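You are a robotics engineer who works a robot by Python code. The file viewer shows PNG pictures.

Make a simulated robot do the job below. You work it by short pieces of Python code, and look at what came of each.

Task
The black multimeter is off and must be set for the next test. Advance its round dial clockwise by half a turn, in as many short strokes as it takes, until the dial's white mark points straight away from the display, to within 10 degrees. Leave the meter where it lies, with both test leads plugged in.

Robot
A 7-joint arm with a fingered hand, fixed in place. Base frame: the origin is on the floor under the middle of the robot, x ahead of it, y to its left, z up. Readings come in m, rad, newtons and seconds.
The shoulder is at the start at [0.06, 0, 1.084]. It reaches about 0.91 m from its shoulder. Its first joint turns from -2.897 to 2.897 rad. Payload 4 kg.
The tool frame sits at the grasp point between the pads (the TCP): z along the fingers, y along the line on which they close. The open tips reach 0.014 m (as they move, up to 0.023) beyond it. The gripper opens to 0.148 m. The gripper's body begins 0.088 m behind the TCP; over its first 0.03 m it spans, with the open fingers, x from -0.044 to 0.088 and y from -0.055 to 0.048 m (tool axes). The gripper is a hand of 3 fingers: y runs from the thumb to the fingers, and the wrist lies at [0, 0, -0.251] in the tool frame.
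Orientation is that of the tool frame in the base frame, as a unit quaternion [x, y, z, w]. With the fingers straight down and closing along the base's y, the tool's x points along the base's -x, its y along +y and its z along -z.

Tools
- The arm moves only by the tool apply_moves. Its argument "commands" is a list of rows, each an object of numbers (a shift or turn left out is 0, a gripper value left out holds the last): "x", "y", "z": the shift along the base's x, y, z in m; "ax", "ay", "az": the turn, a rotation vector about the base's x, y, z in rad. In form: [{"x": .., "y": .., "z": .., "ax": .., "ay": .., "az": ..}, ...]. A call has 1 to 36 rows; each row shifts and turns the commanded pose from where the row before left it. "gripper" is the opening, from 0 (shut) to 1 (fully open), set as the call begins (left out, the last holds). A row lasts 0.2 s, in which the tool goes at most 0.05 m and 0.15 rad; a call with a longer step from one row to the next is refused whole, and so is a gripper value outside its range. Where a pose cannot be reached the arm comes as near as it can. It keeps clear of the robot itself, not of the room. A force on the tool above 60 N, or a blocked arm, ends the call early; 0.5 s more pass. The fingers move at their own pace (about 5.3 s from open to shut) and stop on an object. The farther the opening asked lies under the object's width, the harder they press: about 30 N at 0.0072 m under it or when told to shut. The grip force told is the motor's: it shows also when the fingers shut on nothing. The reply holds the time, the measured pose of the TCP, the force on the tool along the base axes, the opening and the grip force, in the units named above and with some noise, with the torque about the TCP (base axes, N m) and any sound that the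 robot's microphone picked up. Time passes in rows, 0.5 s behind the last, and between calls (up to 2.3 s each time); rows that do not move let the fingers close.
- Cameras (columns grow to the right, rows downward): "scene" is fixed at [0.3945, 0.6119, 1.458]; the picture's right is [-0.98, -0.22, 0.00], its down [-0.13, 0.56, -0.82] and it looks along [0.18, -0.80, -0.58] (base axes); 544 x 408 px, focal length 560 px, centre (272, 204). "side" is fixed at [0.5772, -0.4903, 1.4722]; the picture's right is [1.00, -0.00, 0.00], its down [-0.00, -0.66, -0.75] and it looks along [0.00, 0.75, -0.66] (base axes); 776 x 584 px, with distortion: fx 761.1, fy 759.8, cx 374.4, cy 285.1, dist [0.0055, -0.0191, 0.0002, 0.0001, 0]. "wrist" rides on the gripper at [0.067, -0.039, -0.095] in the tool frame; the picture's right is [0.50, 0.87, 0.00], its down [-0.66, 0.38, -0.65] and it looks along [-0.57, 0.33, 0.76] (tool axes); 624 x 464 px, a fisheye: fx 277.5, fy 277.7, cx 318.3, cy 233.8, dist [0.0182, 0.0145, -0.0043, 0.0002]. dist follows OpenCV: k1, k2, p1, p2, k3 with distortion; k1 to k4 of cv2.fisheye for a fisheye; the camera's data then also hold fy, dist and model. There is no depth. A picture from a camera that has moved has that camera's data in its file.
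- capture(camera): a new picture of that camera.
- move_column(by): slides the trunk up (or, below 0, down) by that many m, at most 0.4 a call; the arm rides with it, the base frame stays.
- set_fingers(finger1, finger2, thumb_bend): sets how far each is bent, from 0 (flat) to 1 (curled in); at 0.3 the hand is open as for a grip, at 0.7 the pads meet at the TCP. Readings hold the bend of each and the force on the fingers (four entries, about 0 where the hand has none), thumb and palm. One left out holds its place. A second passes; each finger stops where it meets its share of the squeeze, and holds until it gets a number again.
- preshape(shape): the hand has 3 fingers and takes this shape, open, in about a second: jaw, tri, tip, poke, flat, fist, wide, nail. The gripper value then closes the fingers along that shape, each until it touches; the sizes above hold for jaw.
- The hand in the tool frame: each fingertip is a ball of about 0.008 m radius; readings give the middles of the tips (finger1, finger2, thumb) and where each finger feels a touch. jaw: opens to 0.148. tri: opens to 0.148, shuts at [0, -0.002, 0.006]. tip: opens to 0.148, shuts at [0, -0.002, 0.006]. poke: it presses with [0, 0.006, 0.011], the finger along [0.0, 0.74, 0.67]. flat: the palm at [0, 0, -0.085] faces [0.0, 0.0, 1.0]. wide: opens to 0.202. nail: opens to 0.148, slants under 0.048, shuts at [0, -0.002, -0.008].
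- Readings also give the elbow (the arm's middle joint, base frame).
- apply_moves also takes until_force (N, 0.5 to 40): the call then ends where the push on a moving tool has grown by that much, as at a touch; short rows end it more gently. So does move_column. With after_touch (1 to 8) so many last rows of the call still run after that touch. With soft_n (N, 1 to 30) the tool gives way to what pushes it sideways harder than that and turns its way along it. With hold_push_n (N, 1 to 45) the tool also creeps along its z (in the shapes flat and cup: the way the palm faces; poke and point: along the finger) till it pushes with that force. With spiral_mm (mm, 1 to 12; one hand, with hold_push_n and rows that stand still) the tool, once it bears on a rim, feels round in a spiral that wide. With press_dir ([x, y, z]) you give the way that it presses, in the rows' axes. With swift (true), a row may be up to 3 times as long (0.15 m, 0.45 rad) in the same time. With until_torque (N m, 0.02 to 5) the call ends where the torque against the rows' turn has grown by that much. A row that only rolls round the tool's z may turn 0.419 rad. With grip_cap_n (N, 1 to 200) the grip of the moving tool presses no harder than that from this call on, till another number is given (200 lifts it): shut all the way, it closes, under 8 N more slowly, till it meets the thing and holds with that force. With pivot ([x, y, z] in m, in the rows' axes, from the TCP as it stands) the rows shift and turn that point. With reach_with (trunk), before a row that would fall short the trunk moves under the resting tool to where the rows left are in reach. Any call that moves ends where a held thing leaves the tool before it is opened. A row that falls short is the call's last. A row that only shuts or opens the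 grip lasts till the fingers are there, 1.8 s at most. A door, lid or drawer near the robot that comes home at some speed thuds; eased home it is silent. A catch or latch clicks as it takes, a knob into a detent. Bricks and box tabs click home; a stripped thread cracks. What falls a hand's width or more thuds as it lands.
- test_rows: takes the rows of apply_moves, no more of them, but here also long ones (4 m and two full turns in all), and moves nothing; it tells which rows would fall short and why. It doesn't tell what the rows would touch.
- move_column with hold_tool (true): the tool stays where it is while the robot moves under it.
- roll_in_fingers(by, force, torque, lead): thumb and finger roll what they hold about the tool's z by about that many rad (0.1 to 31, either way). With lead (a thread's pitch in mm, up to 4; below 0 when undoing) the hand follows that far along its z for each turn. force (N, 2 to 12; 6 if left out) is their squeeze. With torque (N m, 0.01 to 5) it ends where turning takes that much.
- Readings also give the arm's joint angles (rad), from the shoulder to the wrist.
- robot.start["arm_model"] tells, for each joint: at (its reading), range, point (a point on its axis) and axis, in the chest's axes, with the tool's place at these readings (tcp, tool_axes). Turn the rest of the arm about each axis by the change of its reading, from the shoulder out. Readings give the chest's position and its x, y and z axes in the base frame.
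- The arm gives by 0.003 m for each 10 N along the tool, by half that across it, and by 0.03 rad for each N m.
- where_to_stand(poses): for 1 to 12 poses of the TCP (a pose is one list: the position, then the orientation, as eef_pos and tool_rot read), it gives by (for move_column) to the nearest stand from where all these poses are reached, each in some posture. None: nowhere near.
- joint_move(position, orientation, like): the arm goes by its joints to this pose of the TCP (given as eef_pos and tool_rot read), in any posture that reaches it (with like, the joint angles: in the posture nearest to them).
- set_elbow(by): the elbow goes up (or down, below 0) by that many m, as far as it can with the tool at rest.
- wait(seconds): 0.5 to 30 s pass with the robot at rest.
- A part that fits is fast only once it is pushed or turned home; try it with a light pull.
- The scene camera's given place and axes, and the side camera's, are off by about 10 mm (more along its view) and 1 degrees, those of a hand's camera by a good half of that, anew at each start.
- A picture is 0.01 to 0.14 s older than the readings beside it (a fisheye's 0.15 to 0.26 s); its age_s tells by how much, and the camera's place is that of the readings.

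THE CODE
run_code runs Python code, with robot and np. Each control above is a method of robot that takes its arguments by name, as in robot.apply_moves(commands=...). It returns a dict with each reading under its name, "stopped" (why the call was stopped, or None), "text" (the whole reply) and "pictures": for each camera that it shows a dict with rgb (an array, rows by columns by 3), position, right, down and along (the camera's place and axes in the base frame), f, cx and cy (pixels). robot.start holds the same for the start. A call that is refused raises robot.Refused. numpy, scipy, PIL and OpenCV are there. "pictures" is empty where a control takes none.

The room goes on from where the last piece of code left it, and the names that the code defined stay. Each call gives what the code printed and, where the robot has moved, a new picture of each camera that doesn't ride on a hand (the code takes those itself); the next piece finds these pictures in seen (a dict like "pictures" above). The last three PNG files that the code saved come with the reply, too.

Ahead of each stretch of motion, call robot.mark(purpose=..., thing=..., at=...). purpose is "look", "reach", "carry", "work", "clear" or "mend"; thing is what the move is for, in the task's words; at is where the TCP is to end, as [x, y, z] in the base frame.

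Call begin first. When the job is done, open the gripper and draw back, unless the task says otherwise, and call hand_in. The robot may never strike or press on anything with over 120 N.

Request:
begin()

```text
The code runs in /workdir/runs/start0.
clock: 0.0
eef_pos: [0.3653, 0.2895, 1.1078]
tool_rot: [0.0, 1.0, 0.001, 0.0]
force: [-0.3, 0.4, 0.2]
torque: [-0.01, 0.02, -0.02]
width: 0.148
grasp_force: 0.1
shape: jaw
bend: [0.3, 0.3, 0.3]
finger forces: [0.1, 0.0, 0.0, 0.1, 0.1, 0.0]
fingertips: [[0.0709, 0.0414, 0.0059], [-0.071, 0.0407, 0.006], [-0.0001, -0.0818, 0.0059]]
joint angles: [-0.73, 0.213, 0.044, 1.688, -0.012, 1.246, -0.796]
elbow: [0.139, 0.0705, 1.4063]
trunk travel left (down, up): [-0.519, 0.071]
chest position: [-0.0007, -0.0054, 1.1057]
chest axes: [[1.0, 0.0002, 0.0], [-0.0002, 1.0, 0.0049], [0.0, -0.0049, 1.0]]
at 0 s; pictures: scene, side
```

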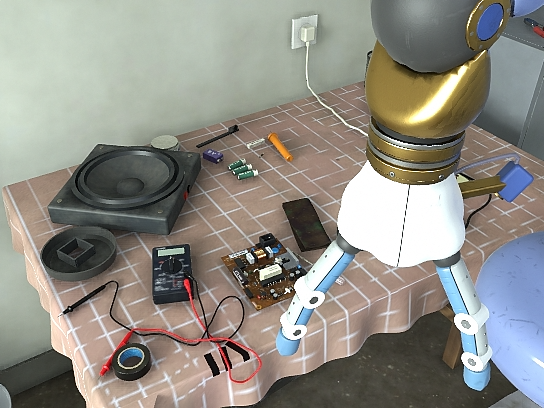

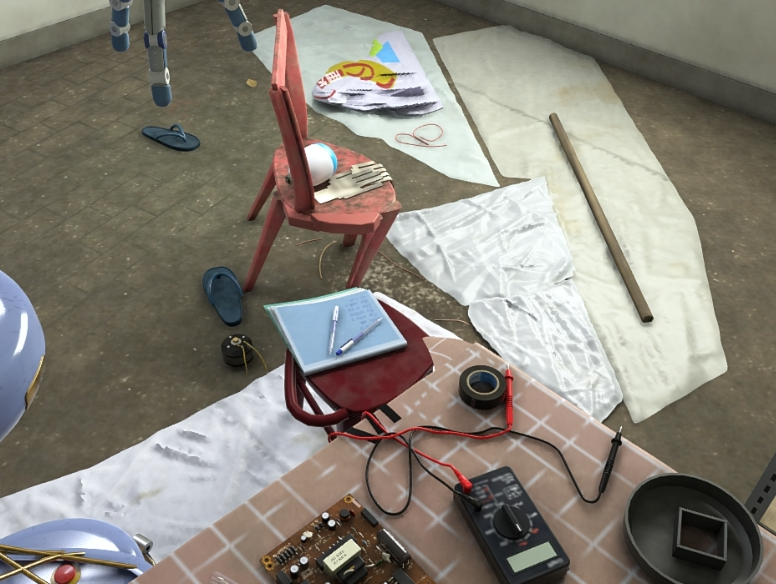

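```python
import cv2, json
from PIL import Image
print(robot.start.keys())
print(robot.start['arm_model'])
P = robot.start['pictures']
for k,v in P.items():
    print(k, {a:b for a,b in v.items() if a!='rgb'})
def crop(pic, box, s, name):
    im = Image.fromarray(np.asarray(pic['rgb']).astype(np.uint8)).crop(box)
    im = im.resize((im.width*s, im.height*s), Image.BICUBIC); im.save(name)
crop(P['scene'], (135,230,225,320), 10, 'a.png')
crop(P['side'], (440,454,580,584), 7, 'b.png')
w = robot.capture(camera='wrist')
print(w['text'])
Image.fromarray(w['pictures']['wrist']['rgb']).save('c.png')
print({a:b for a,b in w['pictures']['wrist'].items() if a!='rgb'})
```

```text
dict_keys(['stopped', 'text', 'clock', 'eef_pos', 'tool_rot', 'force', 'torque', 'width', 'grasp_force', 'shape', 'bend', 'finger forces', 'fingertips', 'joint angles', 'elbow', 'trunk travel left (down, up)', 'chest position', 'chest axes', 'pictures', 'arm_model'])
{'at': [-0.72902, 0.21241, 0.04451, 1.68686, -0.01239, 1.24547, -0.79552], 'range': [[-2.86234, 2.86234], [-1.46608, 2.05949], [-2.56563, 2.56563], [0.03491, 2.56563], [-2.86234, 2.86234], [-2.00713, 2.00713], [-3.00197, 3.00197]], 'point': [[0.06, 0.0044, -0.1844], [0.06, 0.0052, -0.0225], [0.0759, 0.0198, 0.0762], [0.1384, 0.079, 0.2985], [0.217, 0.1555, 0.2993], [0.3657, 0.3009, 0.2277], [0.3656, 0.3004, 0.1577]], 'axis': [[0.0, -0.0049, -1.0], [-0.6661, 0.7459, -0.0036], [0.1572, 0.1452, 0.9768], [-0.6979, 0.7162, 0.0059], [0.6759, 0.6612, -0.3256], [-0.7007, 0.7134, -0.0058], [-0.0004, -0.0085, -1.0]], 'slides': [False, False, False, False, False, False, False], 'tcp': [0.3656, 0.2988, -0.023], 'tool_axes': [[-1.0, -0.0012, 0.0004], [-0.0012, 1.0, -0.0085], [-0.0004, -0.0085, -1.0]]}
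scene {'position': array([0.3945, 0.6119, 1.458 ]), 'right': array([-0.9762, -0.2169,  0.    ]), 'down': array([-0.1254,  0.5644, -0.8159]), 'along': array([ 0.177 , -0.7965, -0.5782]), 'f': 560.5, 'cx': 272.0, 'cy': 204.0, 'age_s': 0.117}
wrist {'position': array([0.2982, 0.2487, 1.2018]), 'right': array([-0.5015,  0.8651,  0.0014]), 'down': array([0.6557, 0.3791, 0.6529]), 'along': array([ 0.5644,  0.3283, -0.7575]), 'f': 277.5, 'cx': 318.3, 'cy': 233.8, 'fy': 277.7, 'dist': array([ 0.0182,  0.0145, -0.0043,  0.0002]), 'model': 'fisheye', 'age_s': 0.213}
side {'position': array([ 0.5772, -0.4903,  1.4722]), 'right': array([ 1.    , -0.0026,  0.    ]), 'down': array([-0.0017, -0.6647, -0.7471]), 'along': array([ 0.0019,  0.7471, -0.6647]), 'f': 761.1, 'cx': 374.4, 'cy': 285.1, 'fy': 759.8, 'dist': array([ 0.0055, -0.0191,  0.0002,  0.0001,  0.    ]), 'model': 'radial', 'age_s': 0.14}
taken
{'position': array([0.2982, 0.2487, 1.2018]), 'right': array([-0.5015,  0.8651,  0.0014]), 'down': array([0.6557, 0.3791, 0.6529]), 'along': array([ 0.5644,  0.3283, -0.7575]), 'f': 277.5, 'cx': 318.3, 'cy': 233.8, 'fy': 277.7, 'dist': array([ 0.0182,  0.0145, -0.0043,  0.0002]), 'model': 'fisheye', 'age_s': 0.213}
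at 0 s; pictures: a.png, b.png, c.png
```

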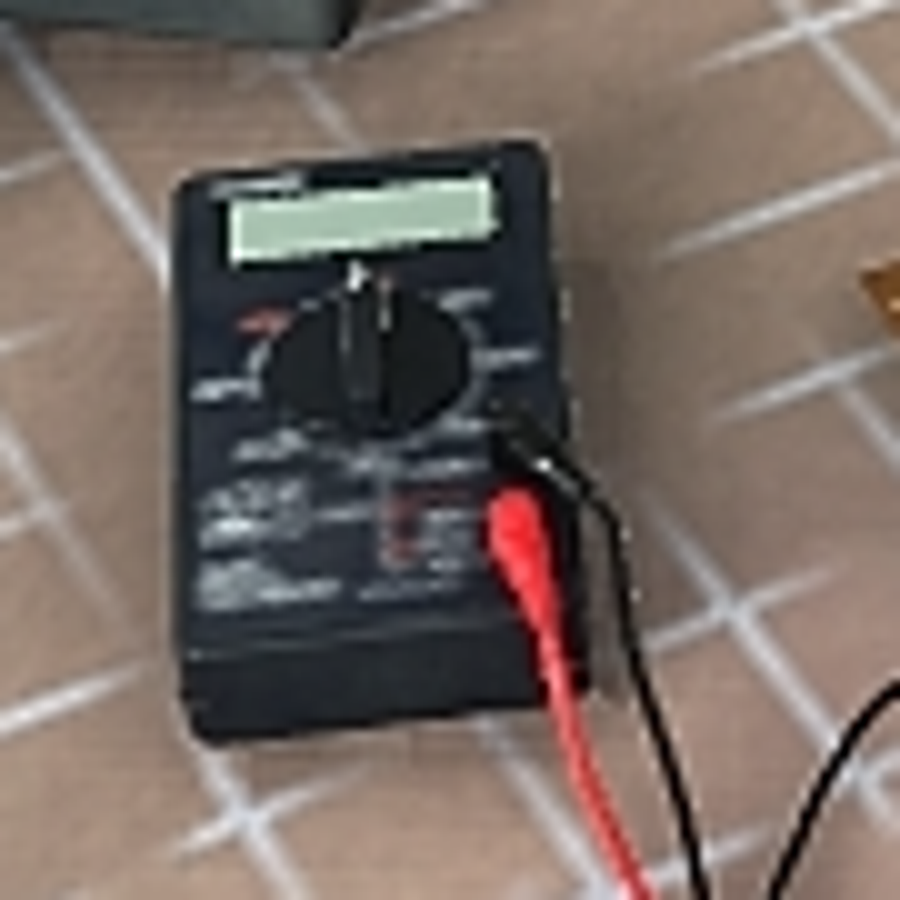

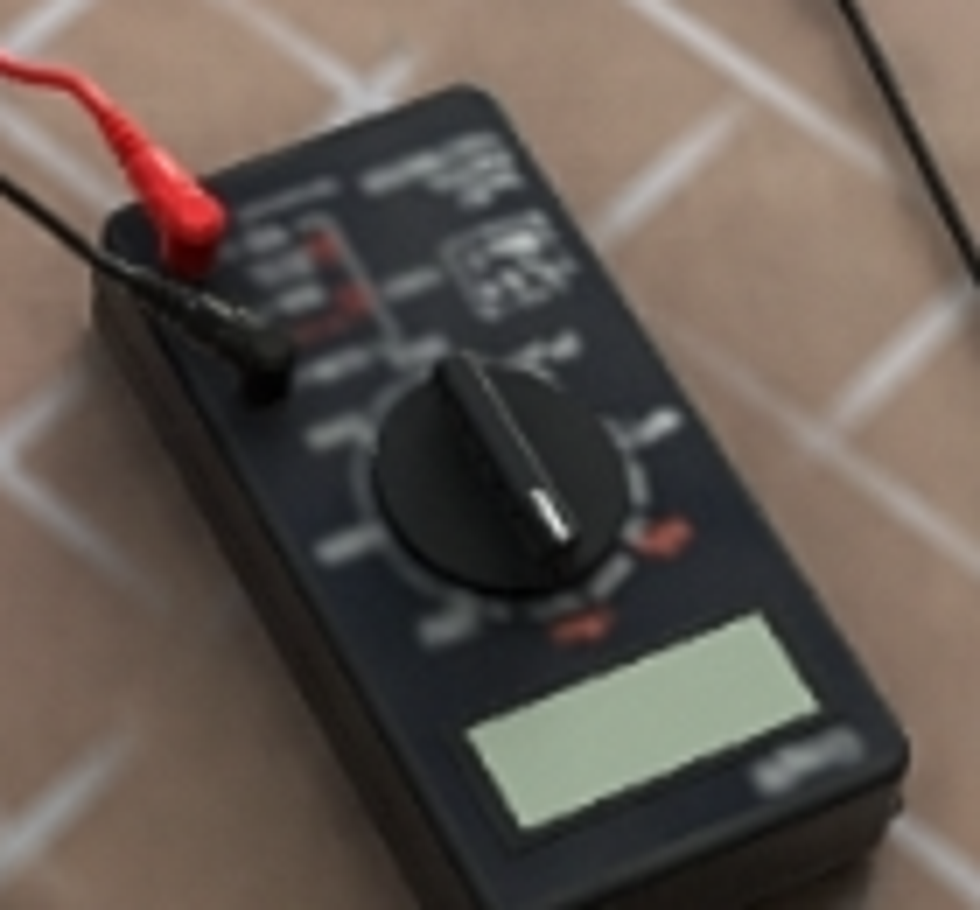

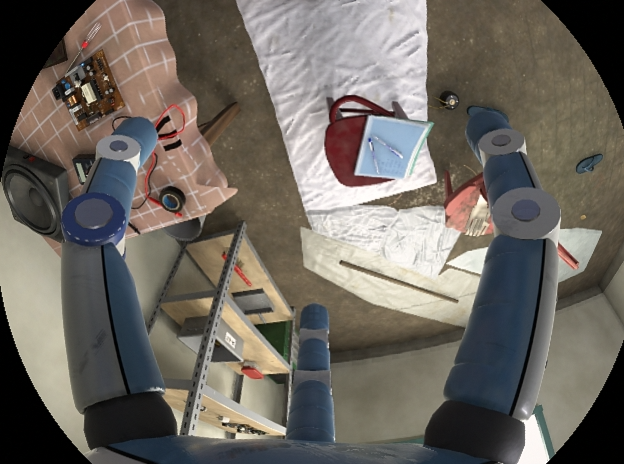

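```python
from scipy.spatial.transform import Rotation as Rot
np.set_printoptions(precision=4, suppress=True)
def ray(pic, uv):
    K = np.array([[pic['f'],0,pic['cx']],[0,pic.get('fy',pic['f']),pic['cy']],[0,0,1.]])
    p = np.array(uv,float).reshape(1,1,2)
    if pic.get('model')=='fisheye': n = cv2.fisheye.undistortPoints(p,K,np.array(pic['dist'])).ravel()
    elif 'dist' in pic: n = cv2.undistortPoints(p,K,np.array(pic['dist'])).ravel()
    else: n = cv2.undistortPoints(p,K,None).ravel()
    d = n[0]*pic['right']+n[1]*pic['down']+pic['along']
    return np.array(pic['position']), d/np.linalg.norm(d)
def proj(pic, X):
    X=np.atleast_2d(X).astype(float)
    K = np.array([[pic['f'],0,pic['cx']],[0,pic.get('fy',pic['f']),pic['cy']],[0,0,1.]])
    Xc = (X-pic['position'])@np.array([pic['right'],pic['down'],pic['along']]).T
    if pic.get('model')=='fisheye': return cv2.fisheye.projectPoints(Xc.reshape(-1,1,3),np.zeros(3),np.zeros(3),K,np.array(pic['dist']))[0].reshape(-1,2)
    return cv2.projectPoints(Xc,np.zeros(3),np.zeros(3),K,np.array(pic.get('dist',np.zeros(5))))[0].reshape(-1,2)
def tri(rs):
    A=np.zeros((3,3));b=np.zeros(3)
    for o,d in rs:
        M=np.eye(3)-np.outer(d,d);A+=M;b+=M@o
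    X=np.linalg.solve(A,b)
    return X,[np.linalg.norm(np.cross(X-o,d)) for o,d in rs]
def onz(pic,uv,z):
    o,d=ray(pic,uv); return o+d*(z-o[2])/d[2]
sc=lambda x,y:(135+x/10-.5,230+y/10-.5)
sd=lambda x,y:(440+x/7-.5,454+y/7-.5)
pts={'dTL':(sc(230,203),sd(820,709)),'dTR':(sc(491,177),sd(523,830)),'dBR':(sc(496,236),sd(467,733)),'dBL':(sc(233,264),sd(759,613)),
'mark':(sc(357,274),sd(551,515)),'red':(sc(512,505),sd(198,210)),'black':(sc(510,420),sd(270,340)),
'disc':(sc(368,363),sd(503,470)),'redL':(sc(263,322),sd(662,538)),'whL':(sc(222,388),sd(655,425)),'whR':(sc(512,355),sd(345,546)),
'cornerTL':(sc(175,182),sd(915,765)),'cornerBL':(sc(180,660),sd(480,78))}
T={}
for k,(a,b) in pts.items():
    X,e=tri([ray(P['scene'],a),ray(P['side'],b)]);T[k]=X;print(k,X,np.round(e,4))
```

```text
dTL [ 0.7619 -0.1142  0.7933] [0.0089 0.0089]
dTR [ 0.7183 -0.1321  0.7934] [0.0086 0.0086]
dBR [ 0.7125 -0.1176  0.7924] [0.0083 0.0083]
dBL [ 0.7559 -0.0993  0.7924] [0.0086 0.0086]
mark [ 0.7271 -0.0904  0.803 ] [0.0089 0.0089]
red [ 0.6816 -0.0409  0.8024] [0.0078 0.0078]
black [ 0.6898 -0.0621  0.8014] [0.0076 0.0076]
disc [ 0.7223 -0.0782  0.7938] [0.008 0.008]
redL [ 0.7449 -0.0869  0.7912] [0.009 0.009]
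whL [ 0.7461 -0.069   0.791 ] [0.0083 0.0083]
whR [ 0.6992 -0.0887  0.7913] [0.0082 0.0082]
cornerTL [ 0.775  -0.1205  0.7904] [0.0097 0.0097]
cornerBL [ 0.7293 -0.0073  0.7877] [0.008 0.008]
at 0 s; pictures: none, as the robot has not moved
```

```python
R0 = Rot.from_quat([0,1,0,0])
def Ryaw(deg): return Rot.from_euler('z',deg,degrees=True)*R0
cmd_p = np.array(robot.start['eef_pos']); cmd_R = Rot.from_quat(robot.start['tool_rot'])
def row(d,r=(0,0,0)): return dict(x=float(d[0]),y=float(d[1]),z=float(d[2]),ax=float(r[0]),ay=float(r[1]),az=float(r[2]))
for cam,i in (('scene',0),('side',1)):
    Q={k:onz(P[cam],v[i],0.792) for k,v in pts.items()}
    for a,b in (('dTR','dTL'),('dBR','dBL'),('cornerBL','cornerTL')):
        d=Q[b]-Q[a]; print(cam,a,b,np.degrees(np.arctan2(d[1],d[0])),np.linalg.norm(d))
    print(Q['disc'])
goal=np.array([0.7223,-0.0782,0.885])+0.005*Ryaw(-68).apply([0,1,0])
r=robot.test_rows(commands=[row(goal-cmd_p,(Ryaw(-68)*cmd_R.inv()).as_rotvec()),row([0,0,-0.075]),row([0,0,0],[0,0,-1.6]),row([0,0,0],[0,0,-1.6]),row([0,0,0],[0,0,-.15])])
print(r['text'])
```

```text
scene dTR dTL 21.536739147547152 0.04771868854616158
scene dBR dBL 22.029253135209476 0.04745058856994318
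scene cornerBL cornerTL -67.19071843320914 0.12642838959334654
[ 0.732  -0.0812  0.792 ]
side dTR dTL 21.997105106125936 0.04661153380503715
side dBR dBL 22.5061929035123 0.04657902032800122
side cornerBL cornerTL -68.317296242864 0.11991439132880703
[ 0.7147 -0.0799  0.792 ]
would fall short: row 1, 2, 3, 4, 5 (row 1: the arm is stretched; short by 0.013 m and 0.017 rad; no clear posture reaches the last pose from here; it does with the tool turned by [0.052, -0.262, 0.0] rad about the base axes; with reach_with the robot looks for a place from which the rows are in reach)
fingertips at the last pose, as now bent (base frame): [[0.699, -0.154, 0.803], [0.674, -0.014, 0.803], [0.807, -0.062, 0.803]]
at 0 s; pictures: scene, side
```

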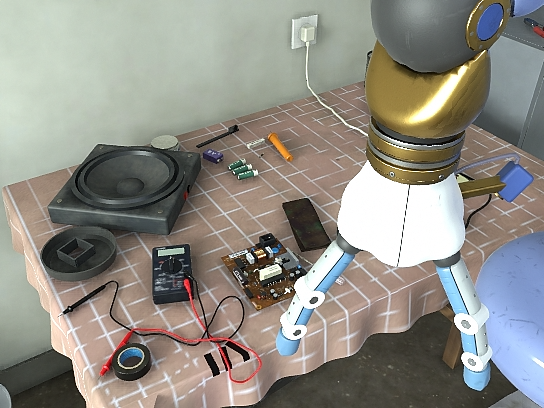

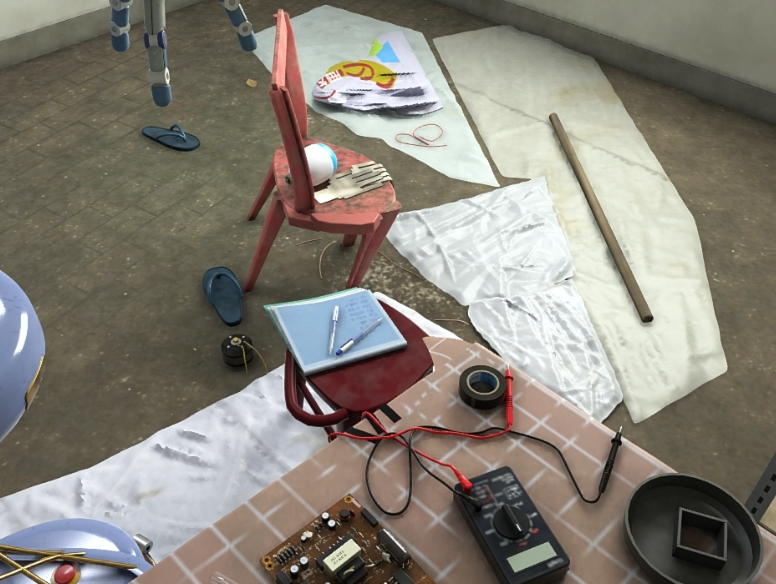

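```python
sh=np.array([0.06,0,1.084])
def lean(c,deg):
    u=np.array([c[0]-sh[0],c[1]-sh[1],0]);u/=np.linalg.norm(u)
    ax=np.cross([0,0,-1],u)
    return Rot.from_rotvec(ax*np.radians(deg))
c=np.array([0.7223,-0.0782,0.81])
for deg in (2,3,4,5,6,8):
    R=lean(c,deg)*Ryaw(-68)
    g=c+0.004*R.apply([0,1,0])
    z=R.apply([0,0,1])
    r=robot.test_rows(commands=[row(g-0.075*z-cmd_p,(R*cmd_R.inv()).as_rotvec()),row(0.075*z),row([0,0,0],1.6*z),row([0,0,0],1.6*z)])
    print(deg,r['text'])
    print('  wrist dist',np.linalg.norm(g-0.251*z-sh))
tips=np.array(robot.start['fingertips'])
tw=cmd_p+cmd_R.apply(tips)
for cam in P: print(cam,proj(P[cam],tw))
crop(P['scene'], (260,290,520,408), 4, 'a.png')
crop(P['side'], (90,0,280,120), 5, 'b.png')
crop(P['wrist'], (0,0,260,260), 4, 'c.png')
```

```text
2 every row is in reach
fingertips at the last pose, as now bent (base frame): [[0.71, -0.158, 0.803], [0.664, -0.023, 0.801], [0.803, -0.051, 0.806]]
  wrist dist 0.6620497185725067
3 every row is in reach
fingertips at the last pose, as now bent (base frame): [[0.71, -0.158, 0.803], [0.664, -0.023, 0.8], [0.803, -0.051, 0.808]]
  wrist dist 0.6576777463781874
4 every row is in reach
fingertips at the last pose, as now bent (base frame): [[0.71, -0.158, 0.803], [0.664, -0.023, 0.799], [0.803, -0.051, 0.809]]
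  wrist dist 0.6533115581662851
5 every row is in reach
fingertips at the last pose, as now bent (base frame): [[0.71, -0.158, 0.803], [0.665, -0.023, 0.798], [0.803, -0.051, 0.81]]
  wrist dist 0.648952614073957
6 every row is in reach
fingertips at the last pose, as now bent (base frame): [[0.71, -0.158, 0.803], [0.665, -0.023, 0.797], [0.803, -0.051, 0.812]]
  wrist dist 0.6446024022886285
8 every row is in reach
fingertips at the last pose, as now bent (base frame): [[0.71, -0.158, 0.803], [0.665, -0.023, 0.794], [0.803, -0.051, 0.814]]
  wrist dist 0.6359342707620484
scene [[487.8845 400.527 ]
 [297.9881 365.7844]
 [396.4518 274.9779]]
wrist [[489.3337 148.099 ]
 [319.9715 317.8404]
 [153.8577 146.397 ]]
side [[121.9443  47.3731]
 [247.6318  47.5494]
 [162.4785 100.0742]]
at 0 s; pictures: scene, side, a.png, b.png, c.png
```

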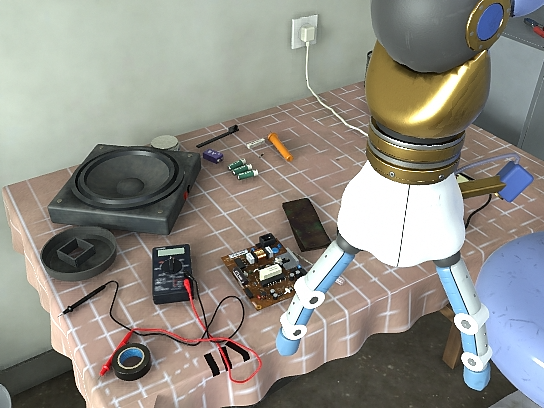

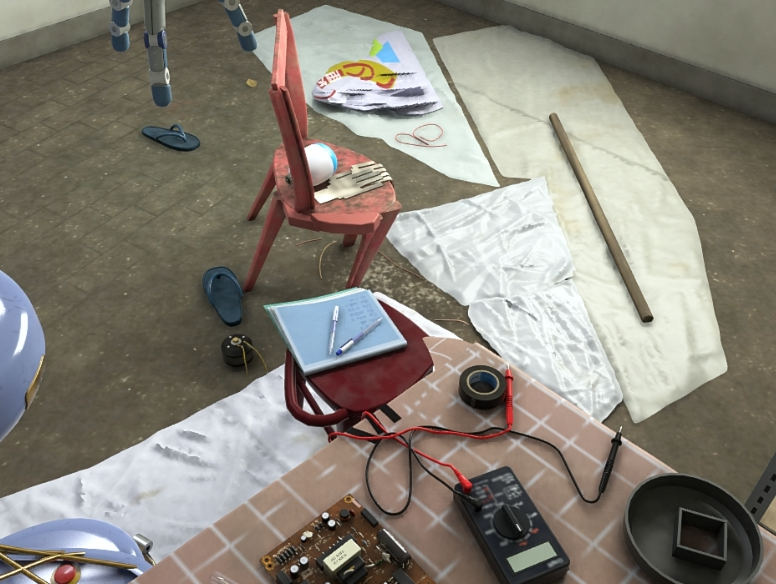

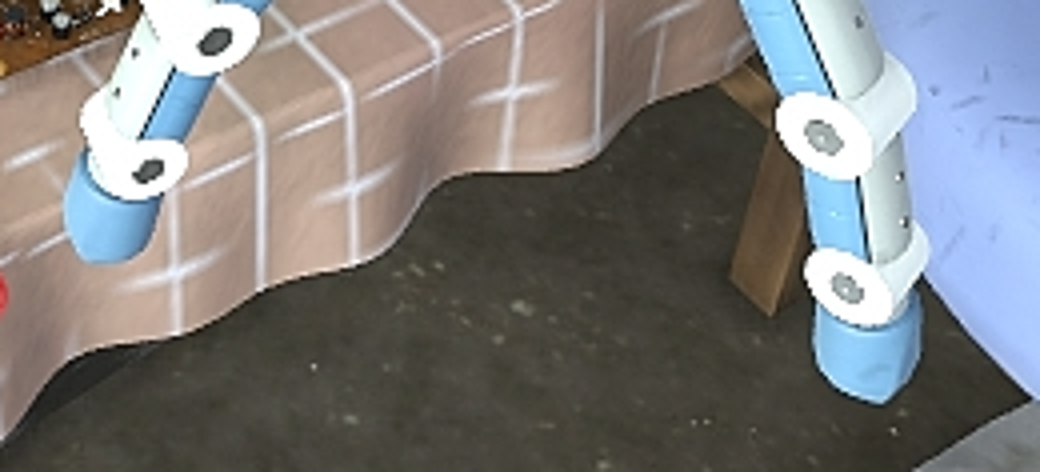

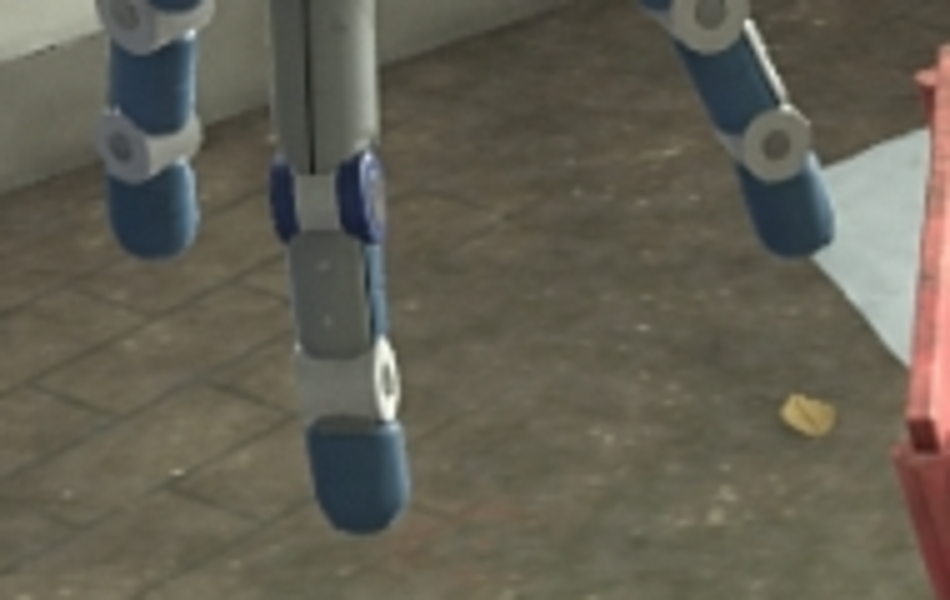

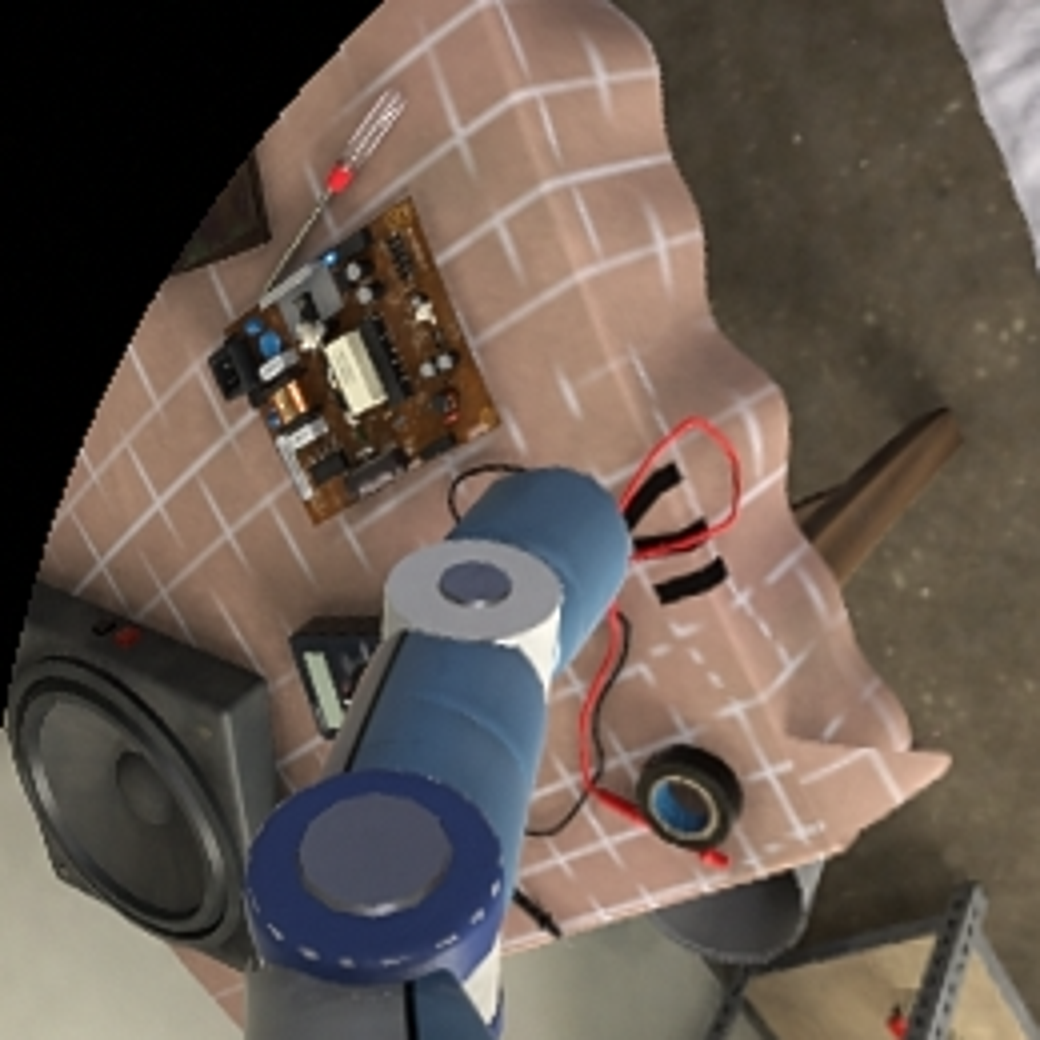

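```python
views=[dict(pic=P['wrist'],p=cmd_p.copy(),R=cmd_R,tips=np.array(robot.start['fingertips']),scene=P['scene'],side=P['side'])]
def go(p,R,n,ease=True,**kw):
    global cmd_p,cmd_R
    t=np.linspace(0,1,n+1); s=(3*t**2-2*t**3) if ease else t
    d=np.array(p)-cmd_p; rv=(R*cmd_R.inv()).as_rotvec()
    r=robot.apply_moves(commands=[row(d*k,rv*k) for k in np.diff(s)],**kw)
    cmd_p=np.array(p);cmd_R=R
    print(r['text']);return r
def snap(r,n=4):
    out={}
    for cam in ('wrist','scene','side'):
        ps=[robot.capture(camera=cam) for _ in range(n)]
        pic=dict(ps[-1]['pictures'][cam]); pic['rgb']=np.mean([q['pictures'][cam]['rgb'] for q in ps[1:]],0).round().astype(np.uint8)
        out[cam]=pic
    q=ps[-1] if 'eef_pos' in ps[-1] else r
    v=dict(pic=out['wrist'],p=np.array(q['eef_pos']),R=Rot.from_quat(q['tool_rot']),tips=np.array(q['fingertips']),scene=out['scene'],side=out['side'])
    views.append(v);return v
R=lean(c,4)*Ryaw(-68)
g=np.array([0.713,-0.076,0.895])
robot.mark(purpose='reach',thing="multimeter's dial",at=g.tolist())
r=go(g,R,22,gripper=0.2)
v=snap(r)
crop(v['pic'],(0,0,624,464),2,'a.png')
print(robot.capture(camera='wrist').keys())
```

```text
clock: 5.3
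eef_pos: [0.7128, -0.0765, 0.8939]
tool_rot: [0.559, 0.829, 0.015, 0.028]
force: [-0.4, 0.5, -0.3]
torque: [-0.03, -0.01, 0.01]
width: 0.0292
grasp_force: 0.1
shape: jaw
bend: [0.62, 0.62, 0.62]
finger forces: [0.1, 0.0, 0.1, 0.1, 0.0, 0.0]
fingertips: [[0.0191, 0.0109, 0.0057], [-0.0181, 0.0115, 0.0061], [-0.0002, -0.0229, 0.0056]]
joint angles: [0.016, 1.155, -0.262, 0.747, 0.253, 1.196, -0.586]
elbow: [0.3834, -0.016, 1.1898]
joints allow a turn about the tool's z of: [3.84, -2.618]
trunk travel left (down, up): [-0.519, 0.071]
chest position: [-0.0005, -0.0055, 1.1057]
chest axes: [[1.0, 0.0, -0.0002], [0.0, 1.0, 0.005], [0.0002, -0.005, 1.0]]
dict_keys(['stopped', 'text', 'taken', 'pictures'])
at 5 s; pictures: scene, side, a.png
```

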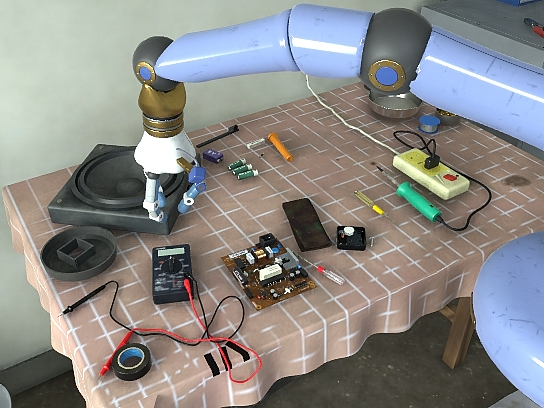

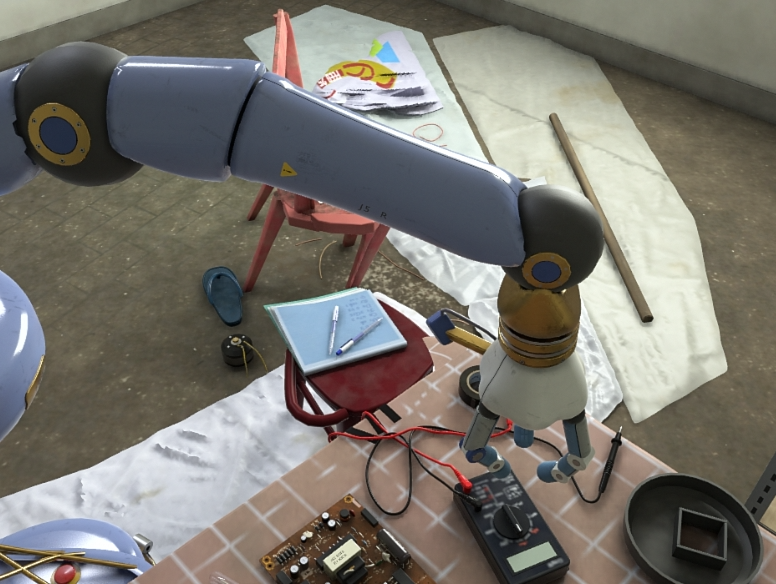

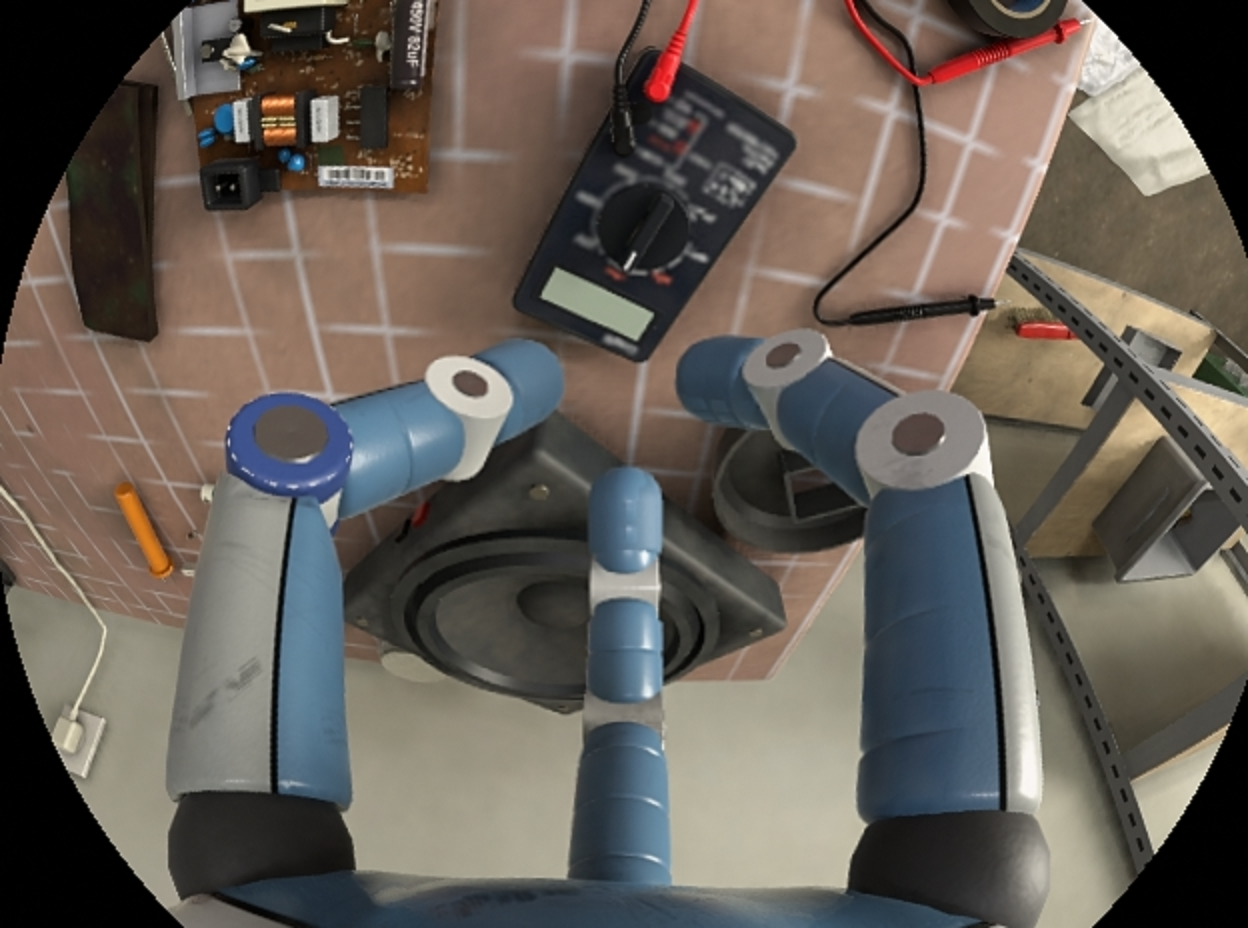

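```python
crop(v['pic'],(240,20,410,290),5,'a.png')
crop(v['side'],(440,410,600,584),7,'b.png')
crop(v['scene'],(130,170,220,310),9,'c.png')
tw=v['p']+v['R'].apply(v['tips'])
for cam in ('pic','scene','side'): print(cam,proj(v[cam],tw))
for u in views:
    print(u['R'].inv().apply(u['pic']['position']-u['p']), u['R'].inv().apply([u['pic'][k] for k in ('right','down','along')]))
```

```text
pic [[361.9519 197.8199]
 [320.2207 250.9204]
 [272.4921 197.7424]]
scene [[168.5222 233.4938]
 [167.7636 219.6974]
 [188.813  224.9331]]
side [[521.3679 441.1316]
 [543.0932 471.5968]
 [499.6581 469.4916]]
[ 0.0671 -0.0406 -0.0941] [[ 0.5015  0.8651  0.0003]
 [-0.6557  0.3804 -0.6521]
 [-0.5644  0.3268  0.7582]]
[ 0.067  -0.0385 -0.0946] [[ 0.4984  0.867   0.0003]
 [-0.6552  0.3769 -0.6546]
 [-0.5677  0.326   0.7559]]
at 5 s; pictures: a.png, b.png, c.png
```

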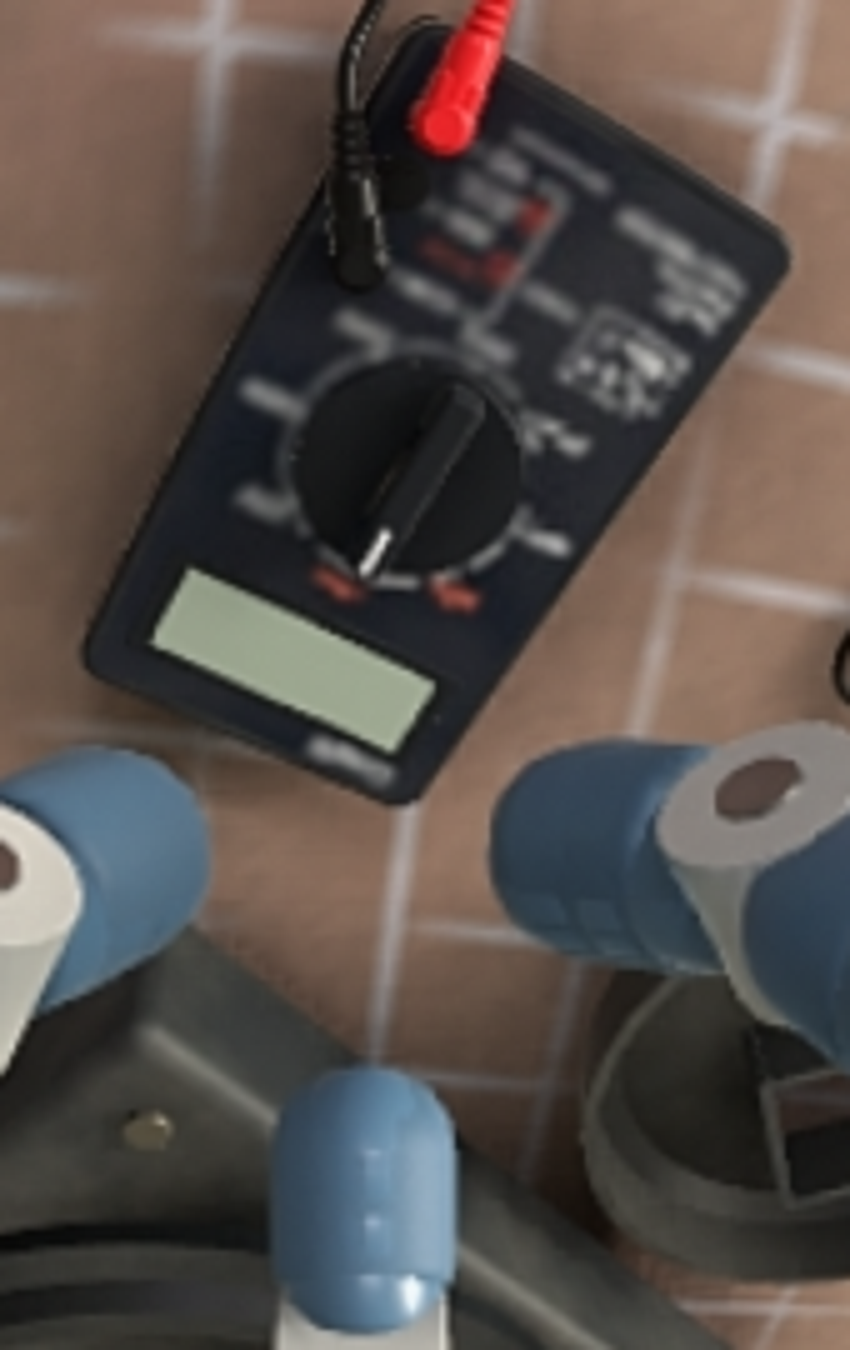

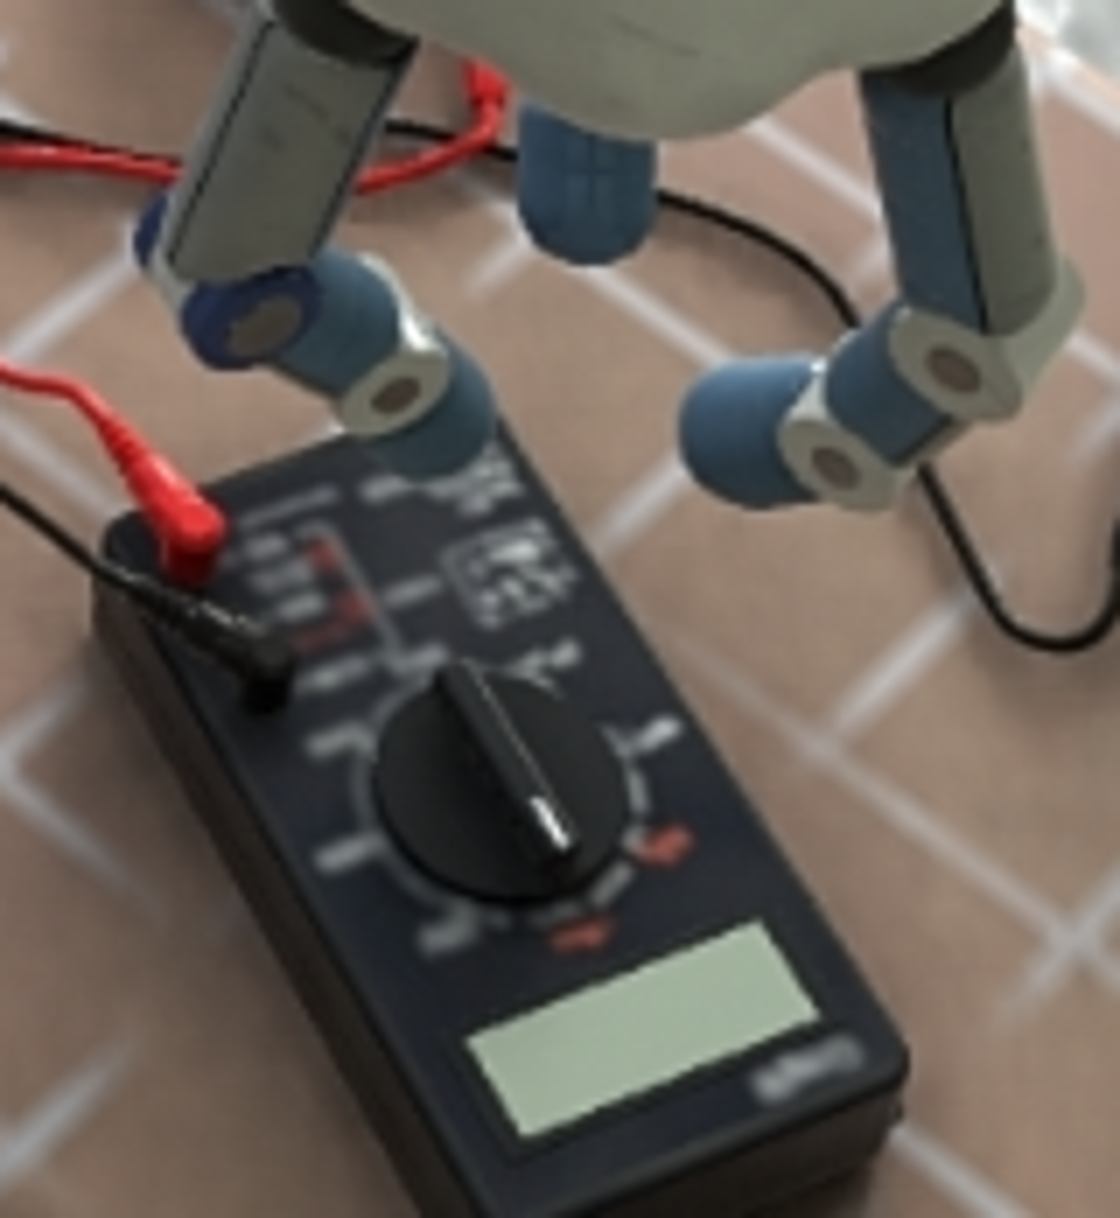

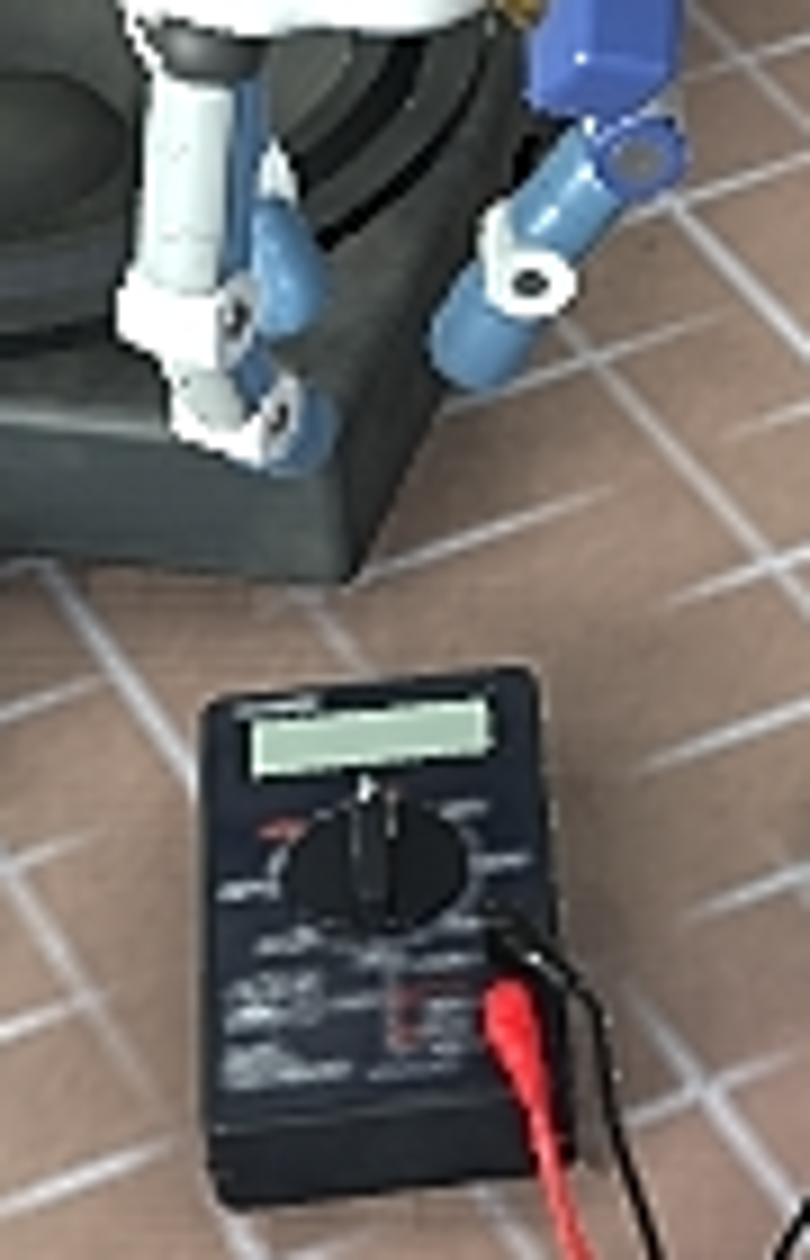

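```python
from scipy.optimize import least_squares
def cc(x0,y0,s): return lambda x,y:(x0+x/s-.5,y0+y/s-.5)
w1=cc(240,20,5); s1=cc(440,410,7); c1=cc(130,170,9); w0=cc(0,0,4); s0=cc(90,0,5); c0=cc(260,290,4)
tipobs=[(1,'pic',0,w1(592,845)),(1,'pic',1,w1(365,1158)),(1,'pic',2,w1(108,853)),
(1,'side',0,s1(587,200)),(1,'side',1,s1(745,435)),(1,'side',2,s1(428,408)),
(1,'scene',0,c1(293,432)),(1,'scene',1,c1(285,292)),(1,'scene',2,c1(473,347)),
(0,'pic',2,w0(553,543)),(0,'pic',0,(486,126)),(0,'pic',1,(314,316)),
(0,'side',0,s0(153,216)),(0,'side',1,s0(792,217)),(0,'side',2,s0(360,485)),
(0,'scene',0,c0(868,352)),(0,'scene',1,c0(108,220))]
obs=[]
for k in ('dTL','dTR','dBR','dBL','mark','red','black','disc','redL','whL','whR'):
    sg=0.4 if k[0]=='d' and k!='disc' else 0.7
    obs+= [(0,'scene',k,pts[k][0],sg),(0,'side',k,pts[k][1],sg)]
for k,uv in dict(dTL=(397,753),dTR=(150,641),dBR=(191,568),dBL=(437,685),mark=(374,553),red=(442,125),black=(360,262),disc=(411,465),redL=(453,595),whL=(546,540),whR=(268,396)).items():
    obs.append((1,'pic',k,w1(*uv),0.4 if k[0]=='d' and k!='disc' else 0.7))
obs+=[(0,'pic','dTR',w0(304,653),.7),(0,'pic','dBR',w0(323,653),.7),(0,'pic','dTL',w0(328,730),.7)]
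obs+=[(0,'pic','tape',w0(680,808),1.5),(0,'side','tape',(483,382),1.5),(0,'scene','tape',(130.5,356.5),1.5)]
obs+=[(1,'pic','bprobe',(490,152),1.5),(0,'side','bprobe',(617,441),1.5),(0,'scene','bprobe',(69,309),1.5),(0,'pic','bprobe',w0(544,921),1.5)]
def fix(pic,x):
    M=np.array([pic['right'],pic['down'],pic['along']]).T
    q=dict(pic);q['position']=pic['position']+M@x[:3]
    M2=M@Rot.from_rotvec(x[3:6]).as_matrix();q['right'],q['down'],q['along']=M2.T
    return q
ci={'scene':0,'side':6,'pic':12}
def BA():
    names=sorted({o[2] for o in obs})
    X0=[tri([ray(views[o[0]][o[1]],o[3]) for o in obs if o[2]==n])[0] for n in names]
    nv=len(views)
    def cam(x,i,k):
        q=fix(views[i][k],x[ci[k]:ci[k]+6])
        if k=='pic': q=fix(q,x[18+6*i:24+6*i])
        return q
    off=18+6*nv
    def res(x):
        X=dict(zip(names,x[off:].reshape(-1,3)));out=[]
        for i,k,j,uv in tipobs:
            u=views[i];out+=list((proj(cam(x,i,k),u['p']+u['R'].apply(u['tips'][j]))[0]-uv)/(2 if k=='pic' else 1.2))
        for i,k,n,uv,s in obs: out+=list((proj(cam(x,i,k),X[n])[0]-uv)/s)
        out+=list(x[:18]/np.array([.01,.01,.015,.015,.015,.015]*2+[.005]*3+[.01]*3))
        out+=list(x[18:off]/np.array(([.0005]*3+[.002]*3)*nv))
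        return np.array(out)
    s=least_squares(res,np.r_[np.zeros(off),np.ravel(X0)],x_scale=0.01)
    X=dict(zip(names,s.x[off:].reshape(-1,3)))
    print('rms',np.sqrt(np.mean(s.fun**2)));print(s.x[:off].reshape(-1,6));print(s.fun[:2*len(tipobs)].round(1))
    for n in names: print(n,X[n])
    return s.x,X,(lambda i,k:cam(s.x,i,k))
xs,X,cam=BA()
def cropg(pic,box,s,name,gam=0.5):
    a=(255*(np.asarray(pic['rgb'])/255.)**gam); a=np.clip((a-40)*1.8,0,255).astype(np.uint8)
    crop(dict(rgb=a),box,s,name)
cropg(v['pic'],(287,78,357,148),14,'a.png')
cropg(v['side'],(482,492,542,552),16,'b.png')
cropg(v['scene'],(152,246,192,286),24,'c.png')
```

```text
rms 0.5573779417361525
[[ 0.0069  0.0072  0.0038 -0.0228  0.0041  0.0003]
 [-0.0002 -0.0025  0.0047 -0.007  -0.0008  0.0005]
 [ 0.0059  0.0038  0.0065  0.0027 -0.0146  0.005 ]
 [ 0.0004  0.0007  0.0001 -0.0015  0.0004  0.0001]
 [-0.0003 -0.0006 -0.0001  0.0016 -0.001   0.0001]]
[-1.4  0.3  0.4 -2.3  0.  -0.  -0.3  1.1 -0.9 -1.3  0.5  0.1 -0.4 -0.9
 -0.3  0.6 -0.1 -0.1  0.2 -0.1  0.9  2.3  0.3 -0.7  0.5 -0.  -0.5 -0.1
  0.  -0.4 -0.2  0.4  0.3 -0.3]
black [ 0.6848 -0.0513  0.7761]
bprobe [0.8584 0.0484 0.7458]
dBL [ 0.7519 -0.0892  0.7655]
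dBR [ 0.708  -0.107   0.7647]
dTL [ 0.7583 -0.1037  0.7653]
dTR [ 0.7136 -0.1217  0.765 ]
disc [ 0.7173 -0.0673  0.7672]
mark [ 0.7223 -0.0795  0.776 ]
red [ 0.6762 -0.0299  0.7775]
redL [ 0.7404 -0.0767  0.7645]
tape [0.7108 0.1267 0.7585]
whL [ 0.7419 -0.0585  0.7648]
whR [ 0.6941 -0.0777  0.7644]
at 5 s; pictures: a.png, b.png, c.png
```

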